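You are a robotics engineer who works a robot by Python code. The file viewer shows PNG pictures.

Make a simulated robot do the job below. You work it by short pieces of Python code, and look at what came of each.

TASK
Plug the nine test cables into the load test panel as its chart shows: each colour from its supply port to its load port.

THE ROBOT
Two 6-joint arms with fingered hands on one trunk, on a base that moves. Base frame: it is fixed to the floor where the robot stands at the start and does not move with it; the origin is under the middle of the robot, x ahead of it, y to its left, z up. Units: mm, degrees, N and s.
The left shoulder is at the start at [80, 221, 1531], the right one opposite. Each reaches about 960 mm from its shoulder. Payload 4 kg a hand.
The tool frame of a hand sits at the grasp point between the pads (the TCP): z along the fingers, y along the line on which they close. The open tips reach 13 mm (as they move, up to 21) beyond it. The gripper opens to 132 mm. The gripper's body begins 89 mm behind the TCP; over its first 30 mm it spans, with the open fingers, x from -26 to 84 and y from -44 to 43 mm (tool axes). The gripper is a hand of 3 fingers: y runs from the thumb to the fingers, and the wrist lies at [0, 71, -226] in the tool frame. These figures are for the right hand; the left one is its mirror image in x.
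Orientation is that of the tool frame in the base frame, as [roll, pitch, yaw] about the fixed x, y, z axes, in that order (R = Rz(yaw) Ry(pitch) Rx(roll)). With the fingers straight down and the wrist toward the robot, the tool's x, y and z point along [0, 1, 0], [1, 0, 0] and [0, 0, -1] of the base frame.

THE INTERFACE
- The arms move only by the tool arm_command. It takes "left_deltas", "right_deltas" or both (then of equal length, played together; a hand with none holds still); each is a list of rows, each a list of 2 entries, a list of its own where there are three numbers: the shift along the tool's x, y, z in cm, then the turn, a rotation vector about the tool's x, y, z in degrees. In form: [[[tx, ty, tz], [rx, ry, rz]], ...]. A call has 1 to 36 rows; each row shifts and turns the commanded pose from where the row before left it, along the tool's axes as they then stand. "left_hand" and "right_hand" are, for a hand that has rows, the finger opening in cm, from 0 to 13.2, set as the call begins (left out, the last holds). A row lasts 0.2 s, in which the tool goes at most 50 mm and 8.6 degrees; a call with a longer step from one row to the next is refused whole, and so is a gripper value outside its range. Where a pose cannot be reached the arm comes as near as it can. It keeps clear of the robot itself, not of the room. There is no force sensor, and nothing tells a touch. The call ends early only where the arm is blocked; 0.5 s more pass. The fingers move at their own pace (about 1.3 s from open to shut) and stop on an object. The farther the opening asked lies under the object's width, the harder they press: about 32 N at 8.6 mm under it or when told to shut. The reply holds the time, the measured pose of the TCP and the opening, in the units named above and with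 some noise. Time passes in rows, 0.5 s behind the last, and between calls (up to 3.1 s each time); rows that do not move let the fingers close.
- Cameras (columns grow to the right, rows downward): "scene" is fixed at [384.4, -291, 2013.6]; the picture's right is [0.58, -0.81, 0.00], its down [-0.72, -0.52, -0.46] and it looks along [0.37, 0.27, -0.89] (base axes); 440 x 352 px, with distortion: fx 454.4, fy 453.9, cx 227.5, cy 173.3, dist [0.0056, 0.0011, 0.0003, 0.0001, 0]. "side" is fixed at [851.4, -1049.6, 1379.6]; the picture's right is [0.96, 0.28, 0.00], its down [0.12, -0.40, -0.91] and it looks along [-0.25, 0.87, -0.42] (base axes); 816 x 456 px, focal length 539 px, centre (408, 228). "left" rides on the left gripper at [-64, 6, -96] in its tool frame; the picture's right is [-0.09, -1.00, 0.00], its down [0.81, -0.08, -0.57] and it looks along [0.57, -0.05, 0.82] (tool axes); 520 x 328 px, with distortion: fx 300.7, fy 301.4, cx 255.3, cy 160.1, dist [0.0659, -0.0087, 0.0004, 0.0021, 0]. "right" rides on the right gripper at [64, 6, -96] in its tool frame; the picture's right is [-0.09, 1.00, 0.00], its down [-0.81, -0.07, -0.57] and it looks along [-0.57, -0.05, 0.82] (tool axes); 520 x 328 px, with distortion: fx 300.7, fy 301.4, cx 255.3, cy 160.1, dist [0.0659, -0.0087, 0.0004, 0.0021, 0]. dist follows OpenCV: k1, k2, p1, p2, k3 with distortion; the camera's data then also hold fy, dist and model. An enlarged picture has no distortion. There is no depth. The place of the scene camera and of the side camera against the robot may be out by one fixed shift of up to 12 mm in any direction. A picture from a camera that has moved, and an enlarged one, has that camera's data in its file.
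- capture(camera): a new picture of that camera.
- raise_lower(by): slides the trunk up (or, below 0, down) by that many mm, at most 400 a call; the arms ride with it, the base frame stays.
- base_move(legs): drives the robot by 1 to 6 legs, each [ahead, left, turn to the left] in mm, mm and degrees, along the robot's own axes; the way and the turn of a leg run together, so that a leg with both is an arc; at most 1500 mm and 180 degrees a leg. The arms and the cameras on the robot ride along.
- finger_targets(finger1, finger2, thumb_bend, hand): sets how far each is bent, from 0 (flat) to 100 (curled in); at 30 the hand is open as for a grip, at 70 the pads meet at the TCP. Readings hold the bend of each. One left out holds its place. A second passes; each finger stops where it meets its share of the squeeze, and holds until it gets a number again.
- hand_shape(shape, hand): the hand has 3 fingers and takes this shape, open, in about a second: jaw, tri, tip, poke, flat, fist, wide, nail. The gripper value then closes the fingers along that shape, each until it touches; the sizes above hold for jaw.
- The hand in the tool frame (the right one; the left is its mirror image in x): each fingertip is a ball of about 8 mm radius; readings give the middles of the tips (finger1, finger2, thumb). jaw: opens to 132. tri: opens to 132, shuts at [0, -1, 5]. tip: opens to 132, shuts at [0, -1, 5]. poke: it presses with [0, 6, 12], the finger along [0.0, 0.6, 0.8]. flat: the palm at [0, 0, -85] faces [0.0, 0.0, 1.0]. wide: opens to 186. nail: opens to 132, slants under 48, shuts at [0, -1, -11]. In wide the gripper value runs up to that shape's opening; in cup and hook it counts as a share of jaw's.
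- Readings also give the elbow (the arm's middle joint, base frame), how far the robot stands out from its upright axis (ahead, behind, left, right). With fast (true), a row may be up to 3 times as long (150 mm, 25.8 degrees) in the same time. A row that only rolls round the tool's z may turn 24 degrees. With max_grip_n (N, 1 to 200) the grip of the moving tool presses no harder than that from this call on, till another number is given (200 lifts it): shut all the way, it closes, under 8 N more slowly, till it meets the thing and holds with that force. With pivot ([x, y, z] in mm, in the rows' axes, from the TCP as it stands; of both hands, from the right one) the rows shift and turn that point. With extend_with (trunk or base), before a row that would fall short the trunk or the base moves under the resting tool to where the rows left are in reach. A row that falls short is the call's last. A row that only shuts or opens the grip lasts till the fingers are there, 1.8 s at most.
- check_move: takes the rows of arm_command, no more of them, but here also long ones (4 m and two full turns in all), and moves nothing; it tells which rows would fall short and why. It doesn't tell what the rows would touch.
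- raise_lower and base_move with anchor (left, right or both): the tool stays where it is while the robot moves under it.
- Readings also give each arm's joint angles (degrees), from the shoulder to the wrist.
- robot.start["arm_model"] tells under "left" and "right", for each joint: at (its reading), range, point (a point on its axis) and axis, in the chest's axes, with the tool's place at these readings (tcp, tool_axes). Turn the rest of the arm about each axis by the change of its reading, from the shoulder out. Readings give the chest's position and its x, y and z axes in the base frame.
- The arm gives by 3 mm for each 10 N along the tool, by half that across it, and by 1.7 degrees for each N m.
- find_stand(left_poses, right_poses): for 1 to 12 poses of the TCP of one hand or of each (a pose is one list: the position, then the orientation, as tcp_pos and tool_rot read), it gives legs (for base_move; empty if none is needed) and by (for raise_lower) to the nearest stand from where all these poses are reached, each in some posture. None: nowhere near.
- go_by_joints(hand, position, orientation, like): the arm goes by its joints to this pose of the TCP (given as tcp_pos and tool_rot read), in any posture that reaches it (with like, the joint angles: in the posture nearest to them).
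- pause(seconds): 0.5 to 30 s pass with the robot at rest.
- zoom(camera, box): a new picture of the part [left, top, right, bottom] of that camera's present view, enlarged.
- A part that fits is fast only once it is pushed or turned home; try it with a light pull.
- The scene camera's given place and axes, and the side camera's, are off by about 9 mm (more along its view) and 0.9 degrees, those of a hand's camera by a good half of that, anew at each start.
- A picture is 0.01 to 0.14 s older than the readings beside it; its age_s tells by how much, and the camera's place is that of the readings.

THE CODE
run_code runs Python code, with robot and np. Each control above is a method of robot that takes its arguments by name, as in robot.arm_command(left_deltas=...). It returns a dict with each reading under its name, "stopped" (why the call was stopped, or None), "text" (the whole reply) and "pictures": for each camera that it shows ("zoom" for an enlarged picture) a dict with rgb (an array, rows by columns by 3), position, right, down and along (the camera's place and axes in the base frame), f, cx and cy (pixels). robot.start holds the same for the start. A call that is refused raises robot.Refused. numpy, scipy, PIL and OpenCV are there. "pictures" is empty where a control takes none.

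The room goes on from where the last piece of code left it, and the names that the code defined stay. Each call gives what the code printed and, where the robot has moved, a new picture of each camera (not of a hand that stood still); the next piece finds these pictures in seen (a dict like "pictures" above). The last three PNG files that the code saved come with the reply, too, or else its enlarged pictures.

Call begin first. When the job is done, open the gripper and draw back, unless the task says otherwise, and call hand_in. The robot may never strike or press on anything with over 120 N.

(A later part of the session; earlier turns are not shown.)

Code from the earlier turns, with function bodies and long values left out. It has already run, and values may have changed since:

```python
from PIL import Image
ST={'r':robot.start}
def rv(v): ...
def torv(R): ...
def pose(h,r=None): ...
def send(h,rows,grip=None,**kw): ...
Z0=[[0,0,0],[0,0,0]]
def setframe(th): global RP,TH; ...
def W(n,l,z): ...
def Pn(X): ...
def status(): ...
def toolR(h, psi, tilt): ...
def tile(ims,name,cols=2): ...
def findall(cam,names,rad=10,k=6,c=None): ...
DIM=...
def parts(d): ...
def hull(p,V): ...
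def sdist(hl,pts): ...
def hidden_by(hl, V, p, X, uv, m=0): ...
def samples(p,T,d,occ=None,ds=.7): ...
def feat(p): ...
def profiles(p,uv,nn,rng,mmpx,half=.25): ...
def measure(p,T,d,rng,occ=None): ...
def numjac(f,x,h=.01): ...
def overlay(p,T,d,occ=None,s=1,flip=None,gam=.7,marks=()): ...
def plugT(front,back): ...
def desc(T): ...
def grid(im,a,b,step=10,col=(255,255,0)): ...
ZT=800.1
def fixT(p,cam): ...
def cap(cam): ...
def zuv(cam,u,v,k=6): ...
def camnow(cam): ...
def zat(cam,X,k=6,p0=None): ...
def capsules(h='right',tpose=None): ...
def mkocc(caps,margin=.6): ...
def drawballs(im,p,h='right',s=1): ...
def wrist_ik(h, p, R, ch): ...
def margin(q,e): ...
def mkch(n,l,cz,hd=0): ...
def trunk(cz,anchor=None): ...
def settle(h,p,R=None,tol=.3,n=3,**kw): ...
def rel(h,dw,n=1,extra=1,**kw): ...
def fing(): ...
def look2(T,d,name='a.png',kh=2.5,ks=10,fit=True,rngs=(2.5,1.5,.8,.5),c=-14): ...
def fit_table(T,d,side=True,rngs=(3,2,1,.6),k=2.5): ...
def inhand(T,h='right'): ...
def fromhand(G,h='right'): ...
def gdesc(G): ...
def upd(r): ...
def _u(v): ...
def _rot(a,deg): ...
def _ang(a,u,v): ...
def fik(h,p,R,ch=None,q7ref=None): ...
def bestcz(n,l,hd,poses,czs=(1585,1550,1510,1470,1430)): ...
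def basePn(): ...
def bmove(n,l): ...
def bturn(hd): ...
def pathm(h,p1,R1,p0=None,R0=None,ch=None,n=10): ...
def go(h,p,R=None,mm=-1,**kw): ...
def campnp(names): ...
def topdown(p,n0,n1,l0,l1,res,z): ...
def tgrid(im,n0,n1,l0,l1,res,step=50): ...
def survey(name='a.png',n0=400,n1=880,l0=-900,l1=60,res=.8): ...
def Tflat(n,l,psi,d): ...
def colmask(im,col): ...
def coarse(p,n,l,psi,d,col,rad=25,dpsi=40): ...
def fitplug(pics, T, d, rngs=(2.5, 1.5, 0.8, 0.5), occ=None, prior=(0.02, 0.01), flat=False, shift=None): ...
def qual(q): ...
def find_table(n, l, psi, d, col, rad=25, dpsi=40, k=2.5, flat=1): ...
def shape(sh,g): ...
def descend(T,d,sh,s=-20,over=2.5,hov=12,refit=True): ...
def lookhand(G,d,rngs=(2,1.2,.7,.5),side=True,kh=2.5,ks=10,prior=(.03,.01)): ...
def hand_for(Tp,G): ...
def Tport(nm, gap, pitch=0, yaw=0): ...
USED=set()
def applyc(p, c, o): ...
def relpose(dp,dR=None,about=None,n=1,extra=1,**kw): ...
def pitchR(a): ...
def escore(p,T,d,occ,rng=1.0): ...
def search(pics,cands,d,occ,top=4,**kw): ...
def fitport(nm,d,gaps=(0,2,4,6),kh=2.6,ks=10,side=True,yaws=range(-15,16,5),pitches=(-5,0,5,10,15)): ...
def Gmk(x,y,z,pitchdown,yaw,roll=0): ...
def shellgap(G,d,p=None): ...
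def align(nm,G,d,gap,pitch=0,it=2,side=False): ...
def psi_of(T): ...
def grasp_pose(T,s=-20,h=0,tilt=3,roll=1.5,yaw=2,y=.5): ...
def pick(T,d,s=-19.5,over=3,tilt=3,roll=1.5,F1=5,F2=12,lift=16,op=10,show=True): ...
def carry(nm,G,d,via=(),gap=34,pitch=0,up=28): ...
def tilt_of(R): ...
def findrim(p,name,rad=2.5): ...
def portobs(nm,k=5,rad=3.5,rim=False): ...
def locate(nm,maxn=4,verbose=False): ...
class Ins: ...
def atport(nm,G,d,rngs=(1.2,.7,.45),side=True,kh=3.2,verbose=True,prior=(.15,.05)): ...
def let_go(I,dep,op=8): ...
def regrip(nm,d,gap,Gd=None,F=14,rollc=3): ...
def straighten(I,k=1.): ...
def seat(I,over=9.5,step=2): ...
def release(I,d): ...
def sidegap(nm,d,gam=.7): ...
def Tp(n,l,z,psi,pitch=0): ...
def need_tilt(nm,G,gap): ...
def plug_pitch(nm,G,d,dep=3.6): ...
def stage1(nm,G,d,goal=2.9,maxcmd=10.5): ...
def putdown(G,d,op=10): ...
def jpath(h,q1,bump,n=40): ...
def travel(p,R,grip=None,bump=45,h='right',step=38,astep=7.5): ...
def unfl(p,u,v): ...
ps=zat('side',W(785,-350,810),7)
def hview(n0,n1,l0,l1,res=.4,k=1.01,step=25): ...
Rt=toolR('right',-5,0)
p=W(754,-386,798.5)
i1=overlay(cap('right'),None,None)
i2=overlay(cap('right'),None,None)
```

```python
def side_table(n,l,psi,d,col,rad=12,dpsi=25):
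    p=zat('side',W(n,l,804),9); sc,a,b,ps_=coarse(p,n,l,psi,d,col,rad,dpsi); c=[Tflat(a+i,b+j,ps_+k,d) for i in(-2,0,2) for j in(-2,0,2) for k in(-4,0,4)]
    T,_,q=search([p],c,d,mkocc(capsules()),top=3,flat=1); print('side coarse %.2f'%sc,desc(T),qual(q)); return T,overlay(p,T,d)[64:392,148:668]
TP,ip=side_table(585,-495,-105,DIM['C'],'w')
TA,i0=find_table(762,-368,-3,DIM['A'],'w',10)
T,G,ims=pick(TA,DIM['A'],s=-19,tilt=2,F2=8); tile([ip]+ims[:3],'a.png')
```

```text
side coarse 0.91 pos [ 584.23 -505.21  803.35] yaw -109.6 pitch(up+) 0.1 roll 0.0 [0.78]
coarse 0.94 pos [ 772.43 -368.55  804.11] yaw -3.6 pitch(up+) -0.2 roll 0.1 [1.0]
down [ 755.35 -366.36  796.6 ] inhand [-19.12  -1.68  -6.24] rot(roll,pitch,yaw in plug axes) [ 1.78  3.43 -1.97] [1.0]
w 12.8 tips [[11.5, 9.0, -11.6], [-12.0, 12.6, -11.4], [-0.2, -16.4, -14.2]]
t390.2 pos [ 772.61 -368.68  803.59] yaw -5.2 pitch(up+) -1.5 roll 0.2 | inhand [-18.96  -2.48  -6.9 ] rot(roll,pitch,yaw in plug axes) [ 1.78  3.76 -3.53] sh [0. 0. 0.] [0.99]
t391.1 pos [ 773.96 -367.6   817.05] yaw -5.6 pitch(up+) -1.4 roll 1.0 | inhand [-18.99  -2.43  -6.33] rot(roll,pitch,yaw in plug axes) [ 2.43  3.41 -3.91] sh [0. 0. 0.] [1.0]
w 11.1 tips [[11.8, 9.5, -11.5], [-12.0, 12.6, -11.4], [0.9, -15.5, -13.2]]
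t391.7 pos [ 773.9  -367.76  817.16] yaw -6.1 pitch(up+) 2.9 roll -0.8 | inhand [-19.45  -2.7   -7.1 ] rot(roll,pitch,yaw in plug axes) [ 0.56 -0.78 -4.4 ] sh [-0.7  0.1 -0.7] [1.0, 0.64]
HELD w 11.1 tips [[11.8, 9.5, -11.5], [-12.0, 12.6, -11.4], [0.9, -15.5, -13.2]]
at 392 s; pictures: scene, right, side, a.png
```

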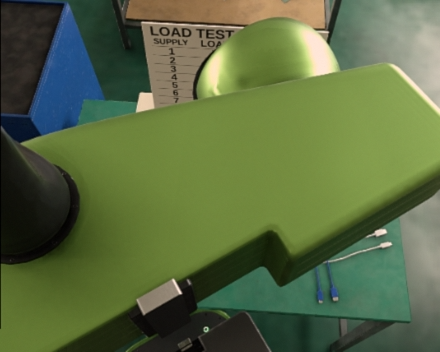

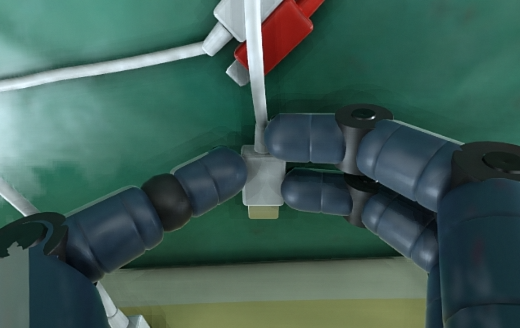

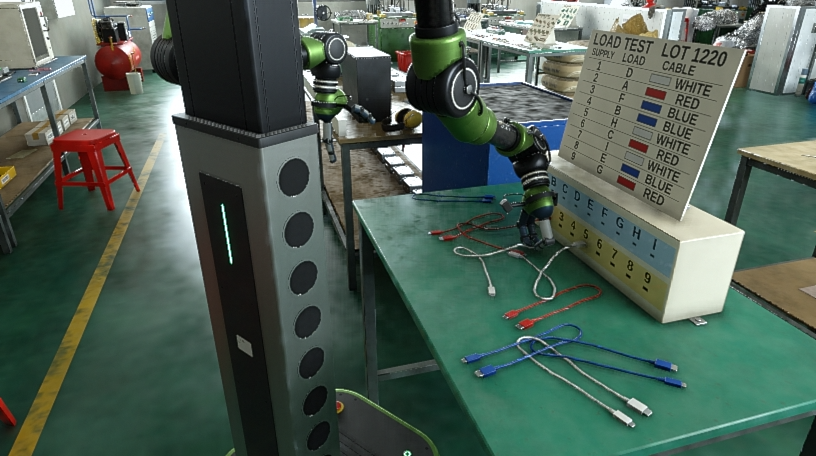

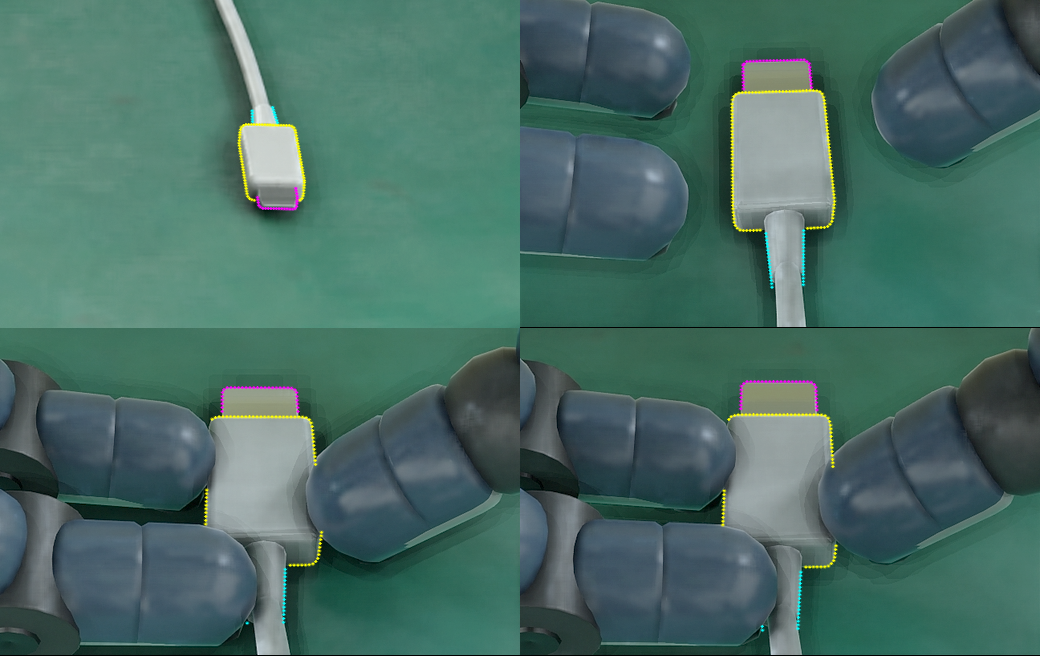

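```python
def onped(TP,dp,d,flip=False,h=0):
    c=TP[0]+TP[1]@[-12,0,0]; c[2]=ZT+dp['H']+d['H']/2+h; R=RP@rv([0,0,psi_of(TP)+(180 if flip else 0)]); return c+R@[12,0,0],R
def via(G,Ts,step=14,astep=5.5):
    for v in Ts: go('right',*hand_for(v,G),step=step,astep=astep)
rel('right',[0,0,25],n=3)
Tq=onped(TP,DIM['C'],DIM['A'],h=22)
via(G,[Tp(735,-420,855,-40),Tp(650,-490,845,-85),Tq]); send('right',[Z0]); print(fing())
T,G,i1,q=lookhand(G,DIM['A'])
pc=zat('right',TP[0]+TP[1]@[-12,0,0],2.5); ps=zat('side',TP[0]+TP[1]@[-12,0,0],10)
a=Pn(TP[0]+TP[1]@[-12,0,0]); TP,ip=side_table(a[0],a[1],psi_of(TP),DIM['C'],'w',8,15)
tile(i1+[overlay(pc,TP,DIM['C']),ip],'a.png')
```

```text
w 11.0 tips [[11.8, 7.8, -12.1], [-12.0, 12.6, -11.4], [0.9, -15.5, -13.2]]
t399.1 pos [ 583.81 -506.08  832.33] yaw -109.8 pitch(up+) 1.2 roll -0.9 | inhand [-19.72  -2.69  -6.82] rot(roll,pitch,yaw in plug axes) [-0.35 -1.84 -4.25] sh [-0.1  0.4  0.4] [0.96, 0.52]
side coarse 0.86 pos [ 584.32 -505.11  803.35] yaw -109.6 pitch(up+) 0.1 roll 0.0 [0.8]
at 399 s; pictures: scene, right, side, a.png
```

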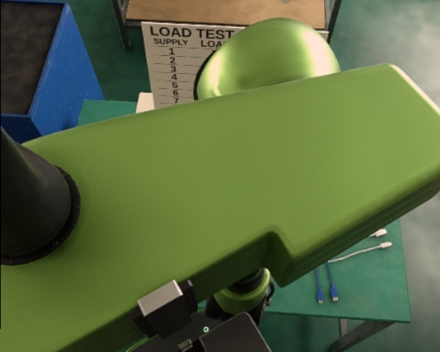

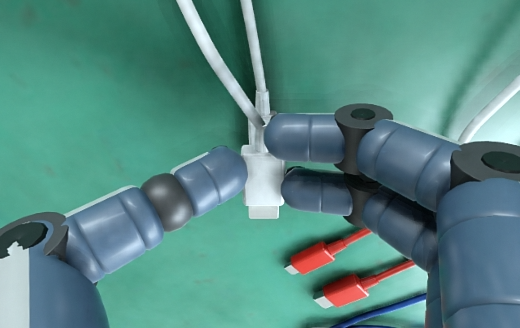

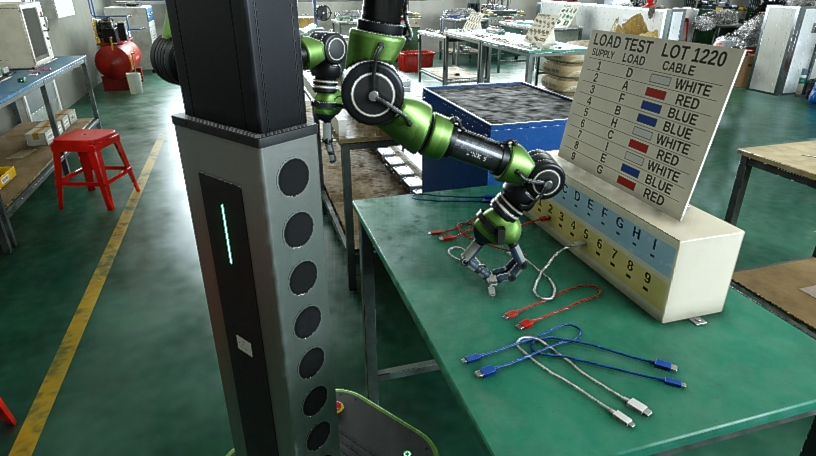

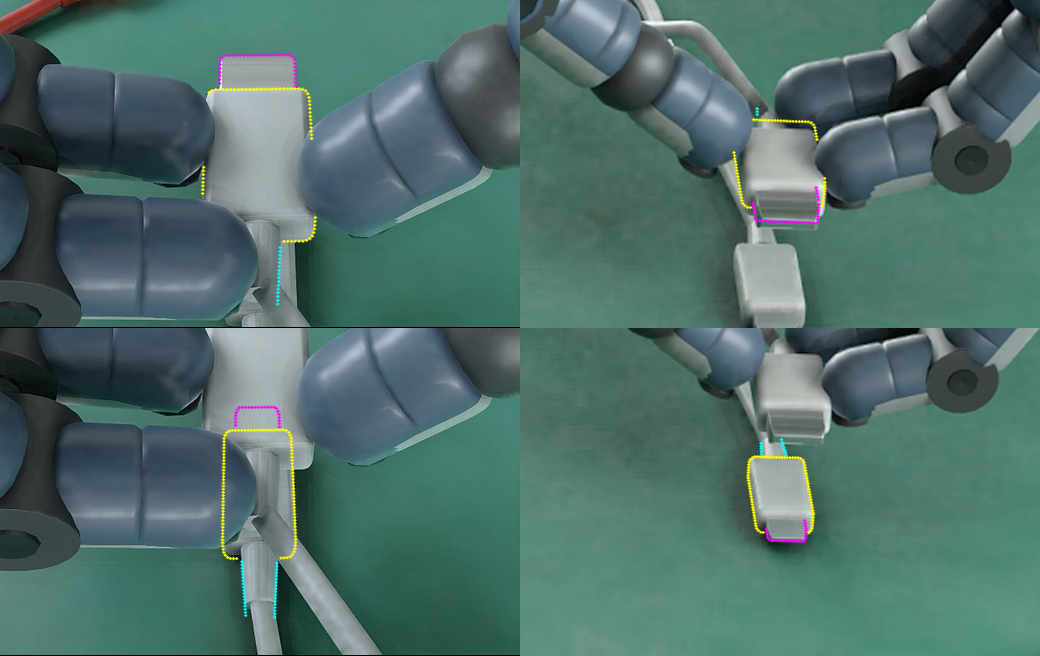

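```python
GD={'A':Gmk(-20.5,-1.5,-9,6,-4.5,-4),'C':Gmk(-20.5,-3.5,-9.2,4,-9,-2)}
def deepen(G,k,TP,dp,flip=False,F=16):
    d=DIM[k]; Tq=onped(TP,dp,d,flip,h=5); go('right',*hand_for(Tq,G),step=6); send('right',[Z0])
    Tq=onped(TP,dp,d,flip,h=-1); go('right',*hand_for(Tq,G),step=3); send('right',[Z0])
    send('right',[Z0]*2,grip=d['W']+7,max_grip_n=200); Tq=onped(TP,dp,d,flip)
    pc=zat('right',Tq[0]+Tq[1]@[-12,0,0],2.5); occ=mkocc(capsules())
    T,_,q=search([pc],[(Tq[0]+Tq[1]@[a,b,0],Tq[1]@rv([0,0,c])) for a in(-1.5,0,1.5) for b in(-1.5,0,1.5) for c in(-5,0,5)],d,occ,top=2,prior=(.05,.05)); ims=[overlay(pc,T,d,occ)]
    print('released',desc(T),'off',Tq[1].T@(T[0]-Tq[0]),qual(q))
    if qual(q)[0]<.6 or T[1][2,2]<np.cos(np.radians(9)): return None,None,ims
    p,R=hand_for((T[0],RP@rv([0,0,psi_of(T)])),GD[k]); go('right',p,R,step=3,astep=2.5); send('right',[Z0])
    send('right',[Z0],grip=0,max_grip_n=5); send('right',[Z0]*2); G=inhand(T)
    rel('right',[0,0,15],n=3); send('right',[Z0]*2,grip=0,max_grip_n=F)
    T=fromhand(G); pc=zat('right',T[0]+T[1]@[-12,0,0],3); occ=mkocc(capsules())
    T,_,q=search([pc],[(T[0]+T[1]@[a,b,0],T[1]@rv([r_,0,c])) for a in(-1.5,0,1.5) for b in(-1.5,0,1.5) for c in(-4,0,4) for r_ in(-6,0)],d,occ,top=3,prior=(.05,.02)); G=inhand(T); ims.append(overlay(pc,T,d,occ))
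    ims.append(overlay(zat('side',T[0]+T[1]@[-12,0,-8],10),None,None)[64:392,148:668])
    print('deep',gdesc(G),qual(q),fing()); return T,G,ims
T,G2,ims=deepen(G,'A',TP,DIM['C']); tile(ims,'a.png')
```

```text
released pos [ 583.21 -506.41  810.17] yaw -111.0 pitch(up+) -1.2 roll -0.0 off [ 1.6  -0.61 -0.43] [0.98]
deep inhand [-21.02  -1.58  -8.19] rot(roll,pitch,yaw in plug axes) [-4.29  9.61 -7.28] [0.78] w 9.2 tips [[12.0, 12.5, -10.9], [-12.2, 14.4, -10.1], [0.7, -13.0, -12.6]]
at 408 s; pictures: scene, right, side, a.png
```

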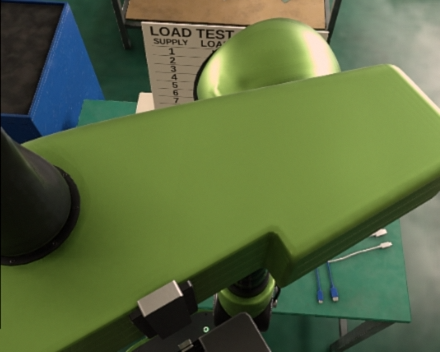

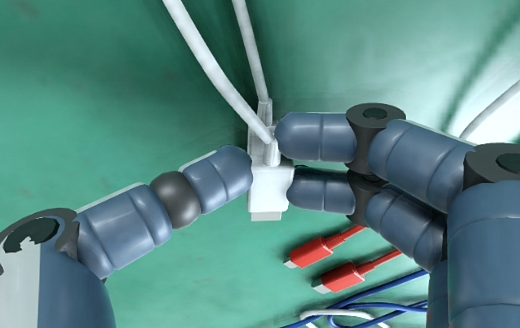

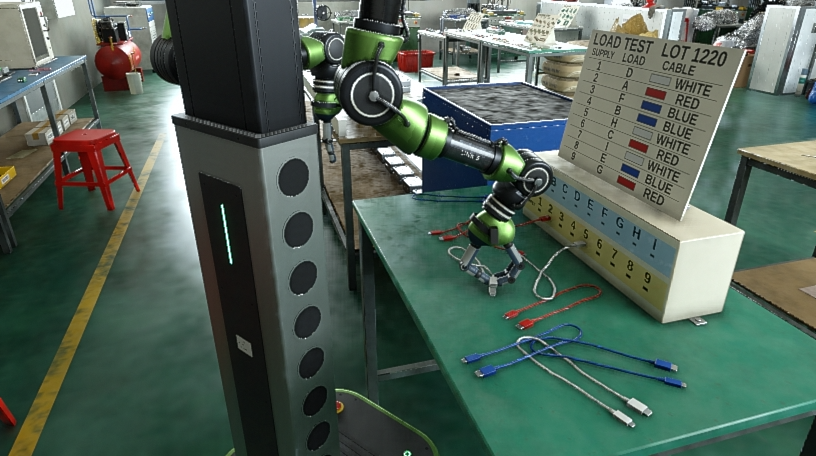

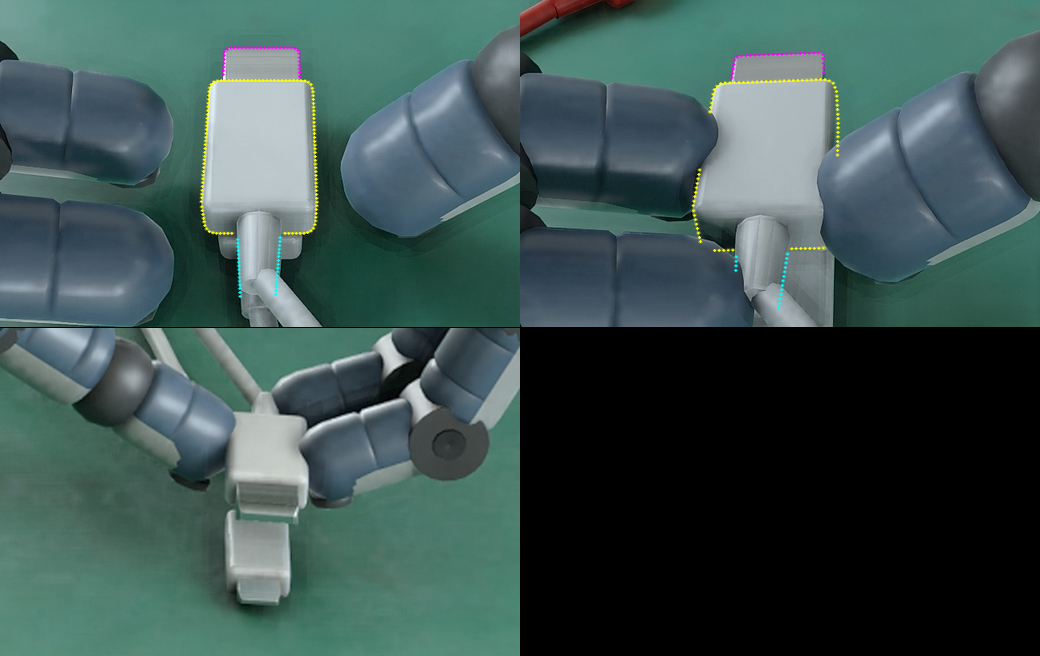

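```python
def enter(nm,G,d,pt=0):
    m=align(nm,G,d,d['T']+11,pitch=pt,it=1); G=m['G']
    if m['q'][0]<.6: print('POOR'); return None
    if np.abs(m['ang']-[0,pt,0]).max()>.7: relpose(np.zeros(3),Tport(nm,0,pt)[1]@m['T'][1].T,m['T'][0])
    I=Ins(nm,d,G); I.look()
    for dn in (-8,-5.5,-3): I.to(dn); I.look()
    print('tilt %.1f need %.1f'%(tilt_of(pose('right')[1]),need_tilt(nm,I.G,-.3))); I.g0=I.G; return I
def push(I,upto,step=2,lipcheck=True):
    d=I.d
    while I.cmd[0]<upto-.1:
        I.mv(np.array([min(step,upto-I.cmd[0]) if I.cmd[0]>-1 else 1.5-I.cmd[0],0,0])); m=I.look(False); I.dep=d['T']-I.sg[0]
        if m['q'][0]<.55 or I.G[0][0]-I.g0[0][0]>2.6 or np.linalg.norm(torv(I.g0[1].T@I.G[1]))>7.5: print('SLIP'); return False
        if lipcheck and I.cmd[0]>4.5 and I.dep<1.15: print('LIP'); return False
    return True
rel('right',[0,0,20],n=3)
via(G2,[Tp(690,-470,855,-65),Tp(770,-370,868,-28),Tp(790,-255,868,0)])
m=carry('1',G2,DIM['A'],up=0); G=m['G']
I=enter('1',G,DIM['A']); ok=push(I,17.5); tile(I.ims[3:5]+I.ims[-2:],'a.png')
```

```text
t419.8 tip-port [-24.9   -0.44  -2.64] ypr [-0.3 -7.   1.7] | G [-20.17  -1.37  -7.4 ] [-2.3 16.3 -8.1] 1 [0.99] w 9.1
t419.8 tip-port [-24.83  -0.43  -2.69] ypr [-0.3 -7.1  1.7] | G [-20.21  -1.37  -7.34] [-2.3 16.3 -8.1] 1 [0.98] w 9.1
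t421.0 tip-port [-10.47   0.79   0.03] ypr [ 0.2 -0.4 -0.2] | G [-20.26  -1.38  -7.25] [-2.3 16.6 -8.1] 1 [0.98] w 9.2
cmd [-10.4   0.7   0. ] tip [-10.4   0.7   0. ] ypr [ 0.2 -0.4 -0.2] shell (9.74, 0.72) G [-20.3  -1.4  -7.2] [-2.3 16.6 -8.1] [0.98] 1 w 9.2
cmd [-7.6  0.3 -0.3] tip [-7.2  0.5 -0.6] ypr [-0.3  2.5 -3.6] shell (8.14, 0.32) G [-21.3  -1.5  -6.7] [-6.  13.8 -8.1] [0.7] 1 w 9.2
cmd [-6.  -0.1  0.1] tip [-7.  -0.2  0.2] ypr [ 0.  -0.2 -0.4] shell (7.22, 1.55) G [-20.5  -1.4  -7. ] [-2.5 16.3 -8.2] [0.98] 1' w 9.2
cmd [-2.9 -0.1 -0. ] tip [-2.5 -0.4 -0.1] ypr [ 0.1 -0.3 -0.3] shell (7.22, 1.53) G [-20.4  -1.4  -7.1] [-2.4 16.4 -8.2] [0.98] 1' w 9.2
tilt 15.9 need 3.8
cmd [ 1.5 -0.1 -0. ] tip [ 0.9 -0.5 -0.3] ypr [-0.3 -1.3  0.1] shell (7.34, 1.53) G [-20.1  -1.5  -7. ] [-2.  17.4 -8.5] [1.0] 1' w 9.2
cmd [ 3.5 -0.1 -0. ] tip [ 2.1 -0.  -0.4] ypr [-0.6 -0.4 -0.2] shell (7.22, 1.2) G [-20.1  -1.5  -7.3] [-2.4 16.5 -8.7] [0.98] 1' w 9.3
cmd [ 5.5 -0.1 -0. ] tip [ 2.5  0.2 -0.2] ypr [-0.5 -1.3 -0.3] shell (6.7, 1.1) G [-19.9  -1.5  -7. ] [-2.4 17.4 -8.7] [0.98] 1' w 9.3
cmd [ 7.5 -0.1 -0. ] tip [ 3.4  0.3 -0.3] ypr [ 0.2 -1.7 -0.2] shell (5.9, 1.13) G [-19.7  -1.2  -7. ] [-2.2 17.8 -8.1] [0.98] 1' w 9.3
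cmd [ 9.5 -0.1 -0. ] tip [ 3.7  0.2 -0. ] ypr [ 0.6 -1.4 -0.6] shell (5.1, 1.12) G [-19.6  -0.9  -7.2] [-2.5 17.5 -7.6] [1.0] 1' w 9.4
cmd [11.5 -0.1 -0. ] tip [4.4 0.1 2.1] ypr [ 0.1  3.  -0.8] shell (1.78, 1.2) G [-20.2  -0.9  -8.4] [-3.1 13.1 -8. ] [0.8] 1' w 9.4
cmd [13.5 -0.1 -0. ] tip [8.4 0.1 1.4] ypr [ 0.2  4.5 -0. ] shell (1.46, 0.0) G [-20.6  -0.8  -8.5] [-2.4 11.6 -8. ] [0.85]  w 9.5
cmd [15.5 -0.1 -0. ] tip [11.6  0.2  1.5] ypr [ 0.1  4.6 -0.5] shell (1.34, 0.01) G [-20.5  -0.8  -8.5] [-3.  11.6 -8.2] [0.89]  w 9.5
cmd [17.5 -0.1 -0. ] tip [11.9  0.1  1.4] ypr [-0.6  5.2 -0.7] shell (1.3, 0.0) G [-20.5  -0.8  -8.6] [-3.2 10.9 -8.7] [0.86]  w 9.6
at 429 s; pictures: scene, right, side, a.png
```

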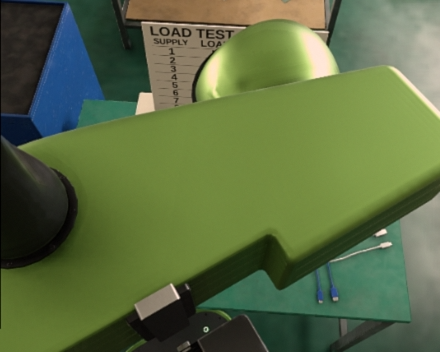

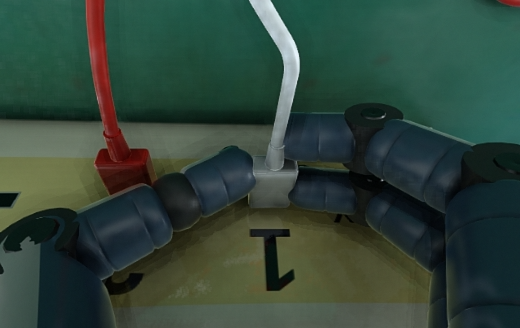

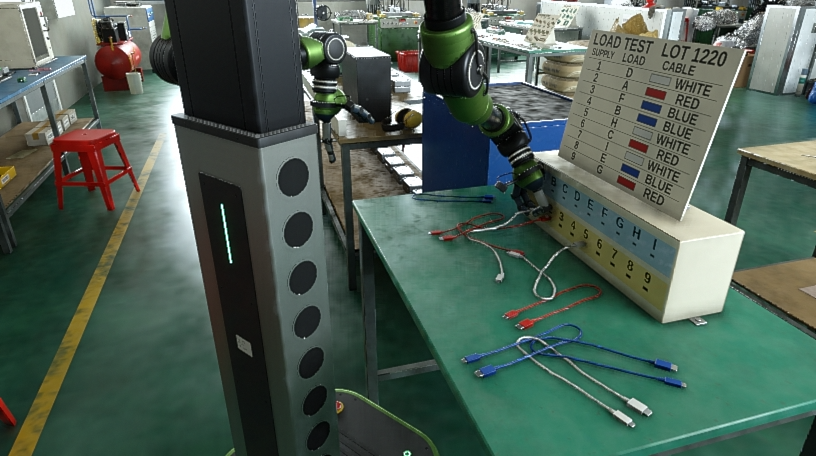

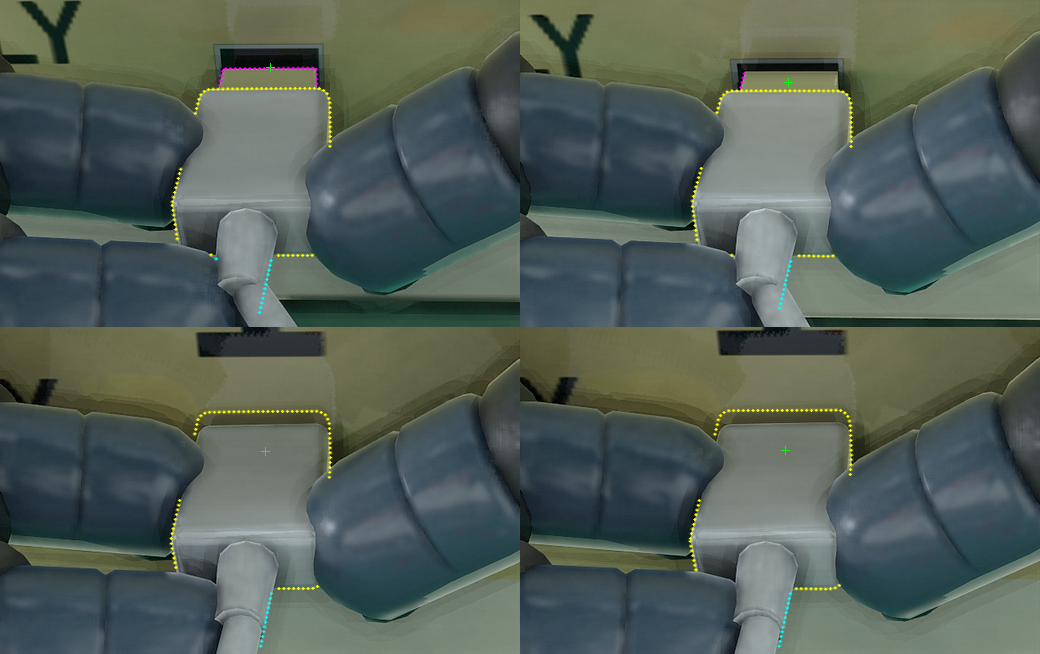

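```python
GD={'A':Gmk(-20.5,-1.5,-9.2,3.5,-4.5,-4),'C':Gmk(-20.5,-3.5,-9.3,2.5,-9,-2)}
release(I,DIM['A'])
go('right',W(700,-260,890),toolR('right',0,5),step=15)
g,i1=sidegap('1',DIM['A']); tile([i1],'b.png',1); survey('a.png')
```

```text
1 side gap -0.43 dz -0.06 ] yaw 0.3 pitch(up+) -0.8 roll -0.9 [1.0]
at 436 s; pictures: scene, right, side, b.png, a.png
```

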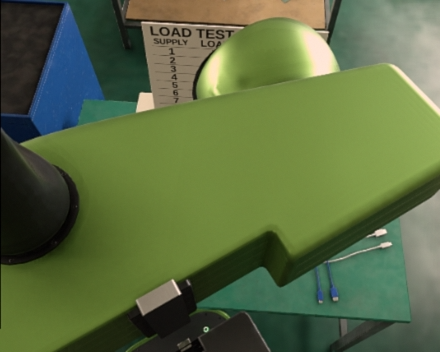

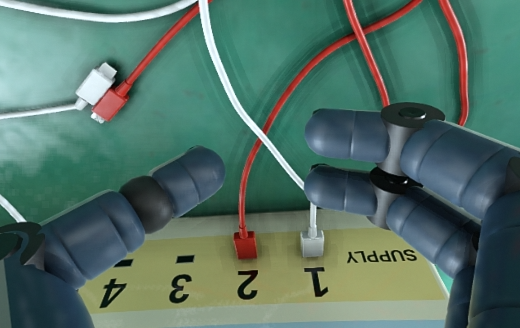

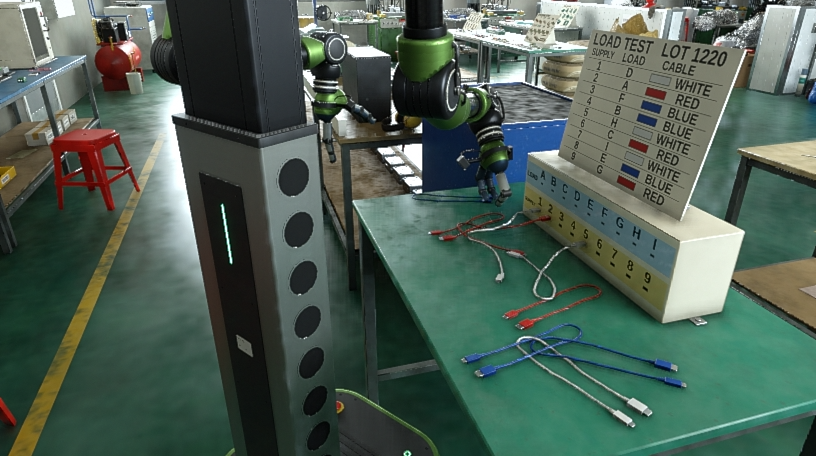

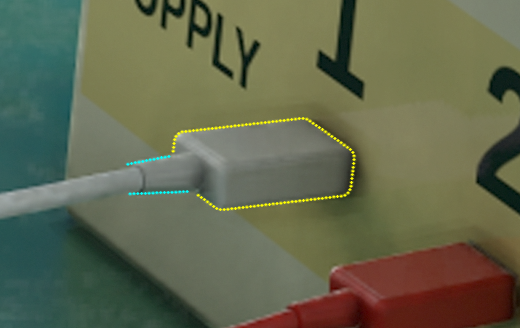

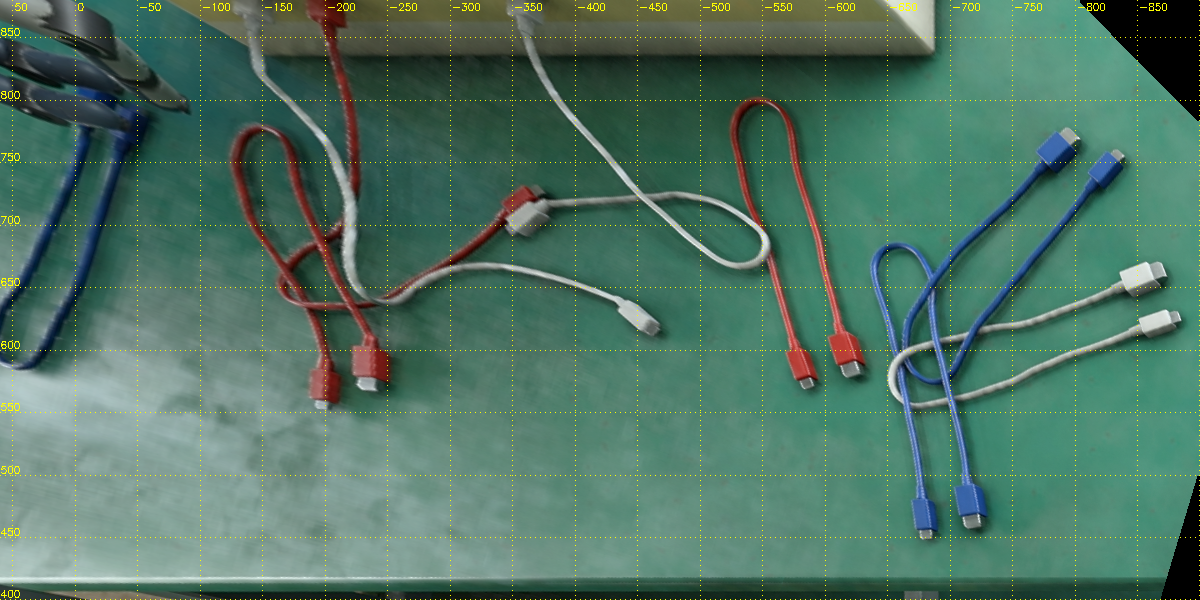

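```python
def fetch(n,l,psi,k,col,s=-19,tilt=2,F2=8,rad=12,**kw):
    d=DIM[k]; T0=Tflat(n+12*np.cos(np.radians(psi)),l+12*np.sin(np.radians(psi)),psi,d); p,R=grasp_pose(T0,-24,42,0,0)
    travel(p,R,grip=d['W']+14); T,i0=find_table(n,l,psi,d,col,rad)
    T,G,ims=pick(T,d,s=s,tilt=tilt,F2=F2,**kw); return T,G,ims
def toped(G,k,TP,kp,col,vias=(),flip=False,up=25):
    rel('right',[0,0,up],n=3); via(G,list(vias)+[onped(TP,DIM[kp],DIM[k],flip,h=22)]); send('right',[Z0]); print(fing())
    T,G,i1,q=lookhand(G,DIM[k],side=False); a=Pn(TP[0]+TP[1]@[-12,0,0]); TP2,ip=side_table(a[0],a[1],psi_of(TP),DIM[kp],col,8,15)
    return G,TP2,i1+[ip]
TP,ip=side_table(626,-450,-125,DIM['C'],'w')
T,G,ims=fetch(587,-235,178,'A','r'); status()
if T is not None: G,TP2,i2=toped(G,'A',TP,'C','w',[Tp(560,-320,845,-150)]); ims=ims[2:3]+[ip]+i2
tile(ims,'a.png')
```

```text
side coarse 0.83 pos [ 618.04 -460.75  803.35] yaw -131.4 pitch(up+) 0.2 roll -0.0 [0.71]
coarse 0.88 pos [ 575.41 -239.18  804.11] yaw 178.1 pitch(up+) -0.2 roll 0.0 [0.86]
down [ 595.17 -239.96  797.  ] inhand [-18.45  -0.87  -5.94] rot(roll,pitch,yaw in plug axes) [ 1.55  3.98 -2.08] [0.89]
w 11.0 tips [[12.0, 9.6, -11.4], [-12.3, 12.7, -10.5], [-0.8, -15.0, -13.0]]
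t453.7 pos [ 576.2  -237.91  804.8 ] yaw 173.8 pitch(up+) -1.1 roll -0.2 | inhand [-19.12  -2.83  -5.99] rot(roll,pitch,yaw in plug axes) [ 1.46  3.11 -5.99] sh [0. 0. 0.] [0.98]
t455.4 pos [ 576.63 -235.75  818.41] yaw 173.4 pitch(up+) -0.2 roll -0.4 | inhand [-19.43  -3.07  -5.65] rot(roll,pitch,yaw in plug axes) [ 1.07  2.29 -6.4 ] sh [0. 0. 0.] [0.93]
w 10.5 tips [[12.0, 9.6, -11.4], [-12.3, 12.7, -10.5], [-0.8, -15.0, -13.0]]
t455.8 pos [ 577.04 -235.92  818.07] yaw 173.5 pitch(up+) -0.4 roll -0.2 | inhand [-19.53  -2.91  -5.36] rot(roll,pitch,yaw in plug axes) [ 1.35  2.5  -6.22] sh [ 0.4 -0.2  0.1] [0.95, 0.87]
HELD w 10.5 tips [[12.0, 9.6, -11.4], [-12.3, 12.7, -10.5], [-0.8, -15.0, -13.0]]
left [ 410.51   16.84 1000.2 ] [148.0, -0.1, 151.3] w 131.8 q [-4.9, -29.8, 0.0, 125.3, -0.1, -103.5, -0.2]
right [ 595.94 -238.55  811.9 ] [-178.4, 2.0, 32.0] w 10.5 q [-9.3, -16.8, 0.0, 83.0, 44.5, -45.3, 107.9]
base [388.3, -150.4, 66.4] chest [388.5, -148.9, 1577.3] t 455.8
w 9.9 tips [[12.3, 9.1, -11.0], [-12.0, 12.2, -11.3], [-0.8, -15.0, -13.0]]
t462.1 pos [ 618.67 -458.84  833.57] yaw -131.8 pitch(up+) 3.5 roll -1.3 | inhand [-19.66  -2.92  -5.64] rot(roll,pitch,yaw in plug axes) [-0.08 -0.8  -6.26] sh [0. 0. 0.] [0.99]
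side coarse 0.76 pos [ 619.92 -461.95  803.35] yaw -141.2 pitch(up+) 0.1 roll -0.0 [0.61]
at 462 s; pictures: scene, right, side, a.png
```

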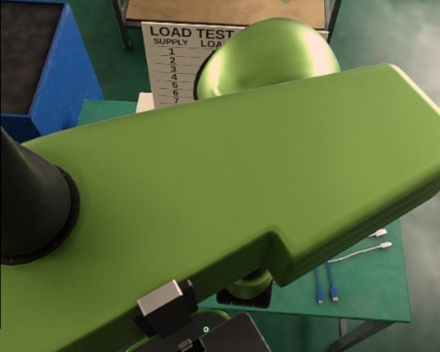

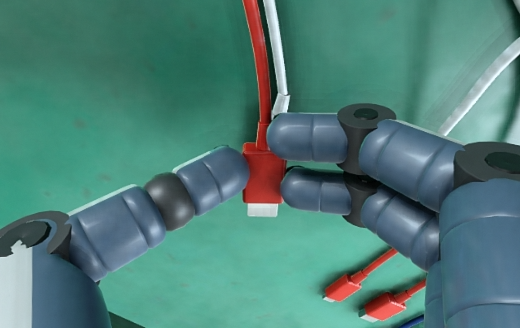

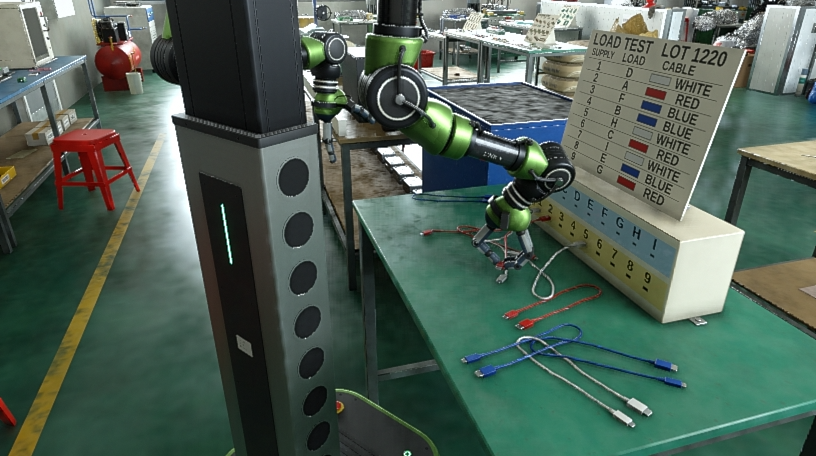

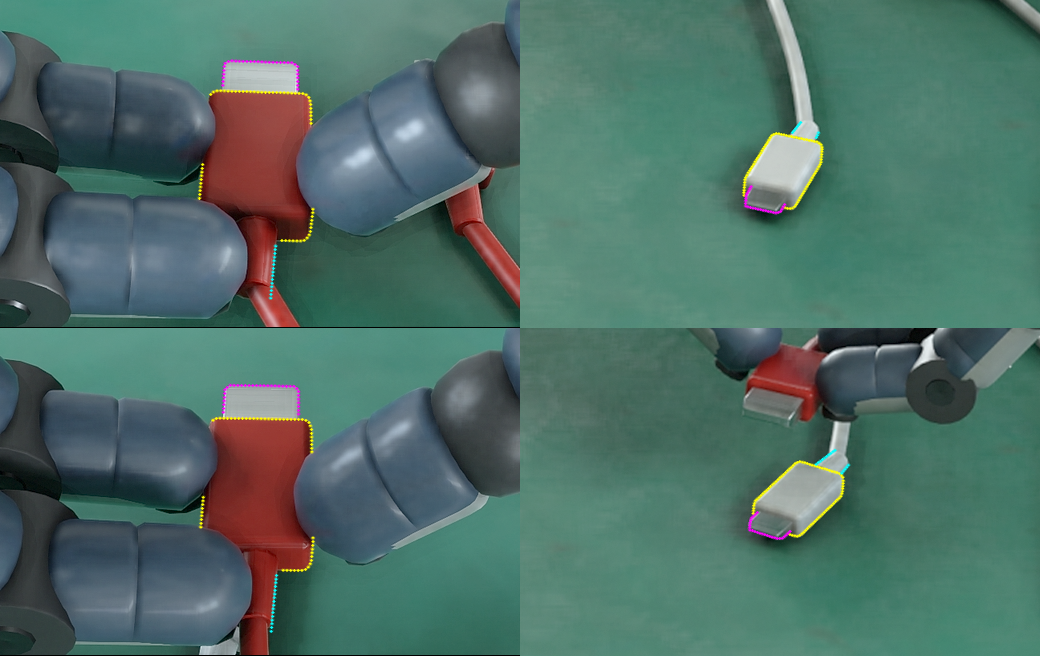

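```python
via(G,[onped(TP2,DIM['C'],DIM['A'],h=16)]); a=Pn(TP2[0]+TP2[1]@[-12,0,0]); TP2,ip=side_table(a[0],a[1],psi_of(TP2),DIM['C'],'w',8,15)
T,G2,ims=deepen(G,'A',TP2,DIM['C']); tile(ims+[ip],'a.png')
```

```text
side coarse 0.65 pos [ 620.12 -462.16  803.35] yaw -141.7 pitch(up+) 0.1 roll -0.1 [0.61]
released pos [ 622.39 -463.4   810.07] yaw -138.6 pitch(up+) 3.3 roll -3.1 off [-1.01  2.37 -0.53] [0.22]
at 467 s; pictures: scene, right, side, a.png
```

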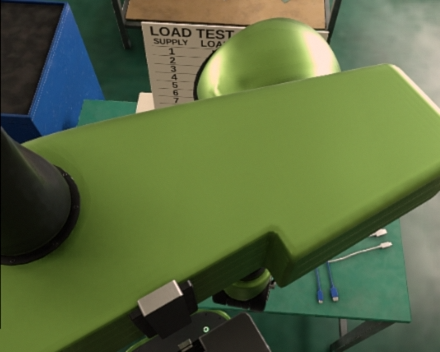

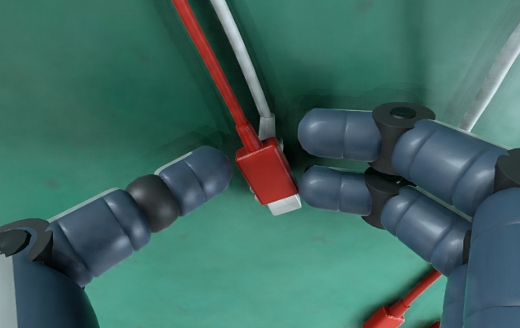

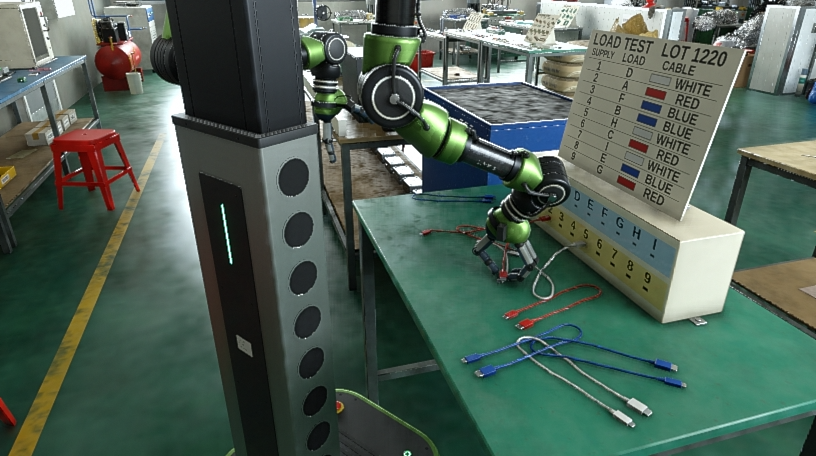

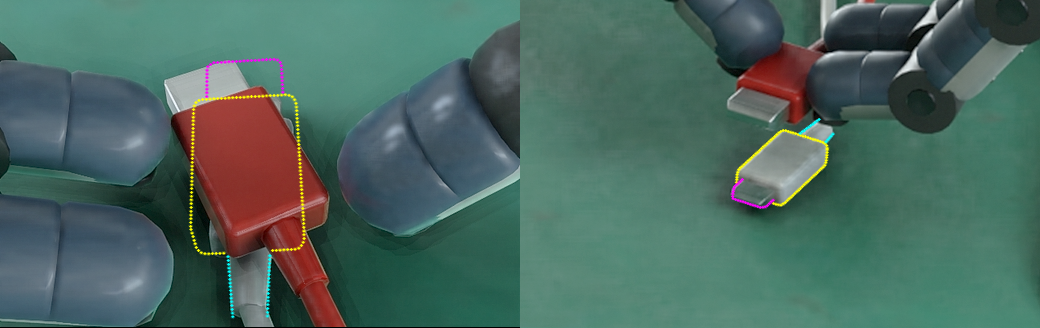

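```python
def findG(G,d,wide=1):
    T=fromhand(G); pc=zat('right',T[0]+T[1]@[-12,0,0],3); occ=mkocc(capsules())
    T,_,q=search([pc],[(T[0]+T[1]@[a*wide,b*wide,0],T[1]@rv([r_*wide,pt*wide,c*wide])) for a in(-1.5,0,1.5) for b in(-1.3,0,1.3) for c in(-4,0,4) for r_,pt in((-5,0),(0,0),(-2,6),(-2,-5))],d,occ,top=4,prior=(.05,.02)); G=inhand(T)
    print(gdesc(G),qual(q),fing()); return G,qual(q)[0],overlay(pc,T,d,occ)
Tq=onped(TP2,DIM['C'],DIM['A']); c=Tq[0]+Tq[1]@[-12,0,0]; R=Tq[1]@rv([0,0,10]); Tq=(c+R@[12,0,0],R)
go('right',*hand_for(Tq,GD['A']),step=3,astep=3); send('right',[Z0])
send('right',[Z0],grip=0,max_grip_n=4); send('right',[Z0]*2); i0=overlay(zat('right',c,2.5),None,None)
rel('right',[0,0,15],n=3); send('right',[Z0]*2,grip=0,max_grip_n=14)
G2,q,i1=findG(GD['A'],DIM['A'],1.4); tile([i0,i1],'a.png')
```

```text
inhand [-20.91  -1.54  -8.65] rot(roll,pitch,yaw in plug axes) [-3.63  6.12 -4.95] [0.99] w 8.7 tips [[11.9, 8.9, -10.2], [-12.4, 13.0, -9.9], [0.1, -14.1, -12.2]]
at 472 s; pictures: scene, right, side, a.png
```

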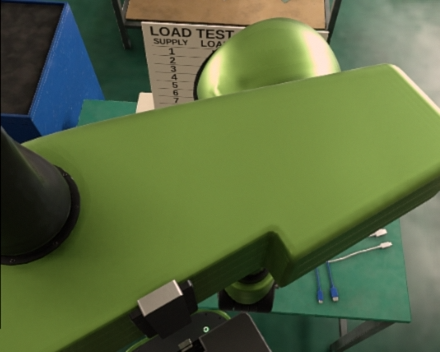

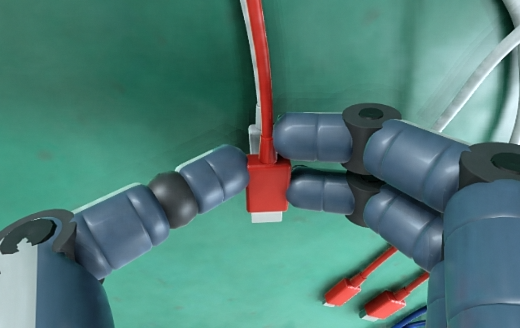

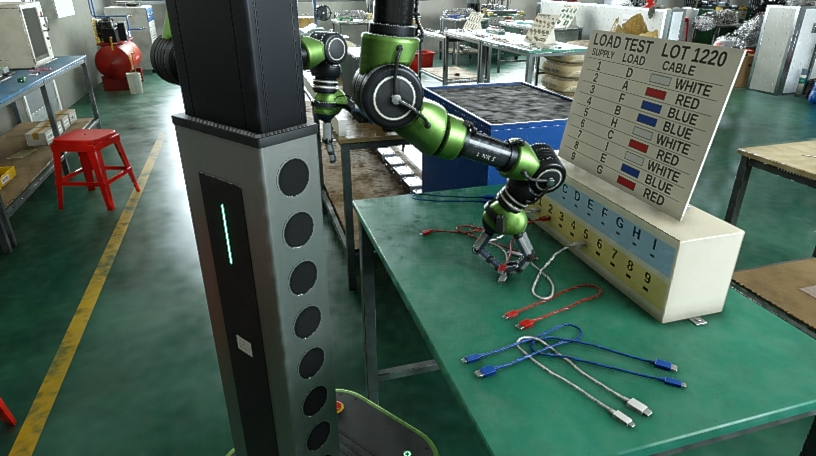

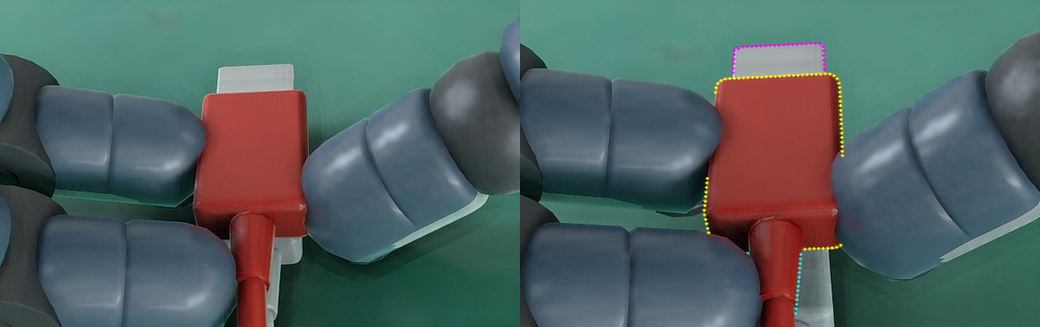

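```python
def release(I,d,op=6):
    I.mv(np.array([d['T']+.5-I.cmd[0],0,0]),n=3); send('right',[Z0]*2,grip=d['W']+op,max_grip_n=200); relpose(W(-6,0,12),n=3,extra=0); relpose(W(-14,0,8),n=2,extra=0); relpose(W(-45,0,12),n=4); USED.add(I.nm)
def carry(nm,G,d,vias=(),gap=36,up=20):
    if up: rel('right',[0,0,up],n=3)
    via(G,vias); go('right',*hand_for(Tport(nm,gap,0),G),step=14,astep=5); send('right',[Z0])
    if ST['r']['right_grip_width']<1: print('LOST',fing()); return None,None
    G,q,im=findG(G,d); return (G if q>.6 else None),im
G,im=carry('6',G2,DIM['A'],[Tp(660,-520,855,-85),Tp(745,-510,868,-25),Tp(780,-485,865,0)])
I=enter('6',G,DIM['A']); ok=push(I,17.5); tile([im]+I.ims[4:5]+I.ims[-2:],'a.png')
```

```text
inhand [-21.21  -1.3   -8.66] rot(roll,pitch,yaw in plug axes) [-4.67  6.02 -4.81] [1.0] w 8.7 tips [[11.9, 8.9, -10.2], [-12.4, 13.0, -10.0], [-0.3, -12.3, -12.3]]
t480.8 tip-port [-27.37   2.03   0.25] ypr [ 0.2 -0.  -0.9] | G [-21.25  -1.3   -8.66] [-4.6  6.  -4.8] 67 [1.0] w 8.7
t481.9 tip-port [-10.53  -0.58   0.17] ypr [-0.2  0.5 -0.6] | G [-21.35  -1.31  -8.54] [-4.8  5.9 -4.9] 6 [1.0] w 8.7
cmd [-10.5  -0.6   0.2] tip [-10.5  -0.6   0.2] ypr [-0.2  0.5 -0.6] shell (7.74, 0.68) G [-21.4  -1.3  -8.5] [-4.8  5.9 -4.9] [1.0] 6 w 8.7
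cmd [-7.9 -0.1 -0.3] tip [-7.8 -0.1 -0.6] ypr [-0.2  0.4 -0.6] shell (10.54, 0.97) G [-21.4  -1.3  -8.5] [-4.8  5.9 -4.9] [1.0] 6 w 8.7
cmd [-5.4  0.  -0.1] tip [-5.3  0.1 -0.2] ypr [-0.5  3.9 -0.8] shell (7.1, 1.04) G [-22.2  -1.4  -8. ] [-5.2  2.6 -5.1] [0.85] 6 w 8.7
cmd [-2.9 -0.  -0.1] tip [-2.7 -0.1 -0.2] ypr [-0.3  1.  -0.5] shell (7.74, 1.8) G [-21.7  -1.3  -8.2] [-4.8  5.5 -4.9] [1.0] 6' w 8.7
tilt 6.3 need 3.1
cmd [ 1.5 -0.  -0.1] tip [ 1.3  0.3 -1.1] ypr [ 0.1 -1.6 -0.4] shell (7.62, 1.54) G [-21.4  -1.2  -7.6] [-4.5  7.9 -4.6] [1.0] 6' w 8.6
cmd [ 3.5 -0.  -0.1] tip [ 1.3 -0.1 -0.6] ypr [ 0.5 -0.9 -0.6] shell (7.66, 1.48) G [-21.2  -1.   -8.1] [-4.7  7.3 -4.1] [1.0] 6' w 8.6
cmd [ 5.5 -0.  -0.1] tip [ 3.3 -0.1 -1.3] ypr [ 0.4 -1.3 -0.4] shell (7.3, 1.35) G [-21.   -1.1  -7.9] [-4.5  7.7 -4.4] [0.96] 6' w 8.6
cmd [ 7.5 -0.  -0.1] tip [ 3.8  0.  -1.3] ypr [ 0.3  0.1 -0.7] shell (6.78, 1.37) G [-20.9  -1.   -8.4] [-4.9  6.2 -4.4] [1.0] 6' w 8.6
cmd [ 9.5 -0.  -0.1] tip [ 4.7  0.2 -1.4] ypr [ 0.3 -0.2 -0.8] shell (5.86, 1.33) G [-20.7  -1.   -8.3] [-5.   6.6 -4.3] [1.0] 6' w 8.6
cmd [11.5 -0.  -0.1] tip [ 5.9  0.3 -1.8] ypr [ 0.3  0.1 -0.9] shell (5.18, 1.4) G [-20.5  -0.9  -8.5] [-5.   6.3 -4.3] [1.0] 6' w 8.6
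cmd [13.5 -0.  -0.1] tip [ 6.   0.2 -1.3] ypr [ 0.3  0.3 -1. ] shell (4.54, 1.29) G [-20.4  -0.9  -8.6] [-5.2  5.9 -4.2] [0.98] 6' w 8.7
cmd [15.5 -0.  -0.1] tip [ 9.6  0.1 -1.5] ypr [ 0.2  0.2 -1. ] shell (1.5, 1.03) G [-20.4  -0.9  -8.5] [-5.2  6.1 -4.3] [0.98] 6' w 8.7
cmd [17.5 -0.  -0.1] tip [ 9.3 -0.2 -1.4] ypr [ 0.1 -0.7 -1.4] shell (1.54, 0.99) G [-19.8  -0.9  -8.9] [-5.5  7.  -4.5] [0.96] 6' w 8.7
at 489 s; pictures: scene, right, side, a.png
```

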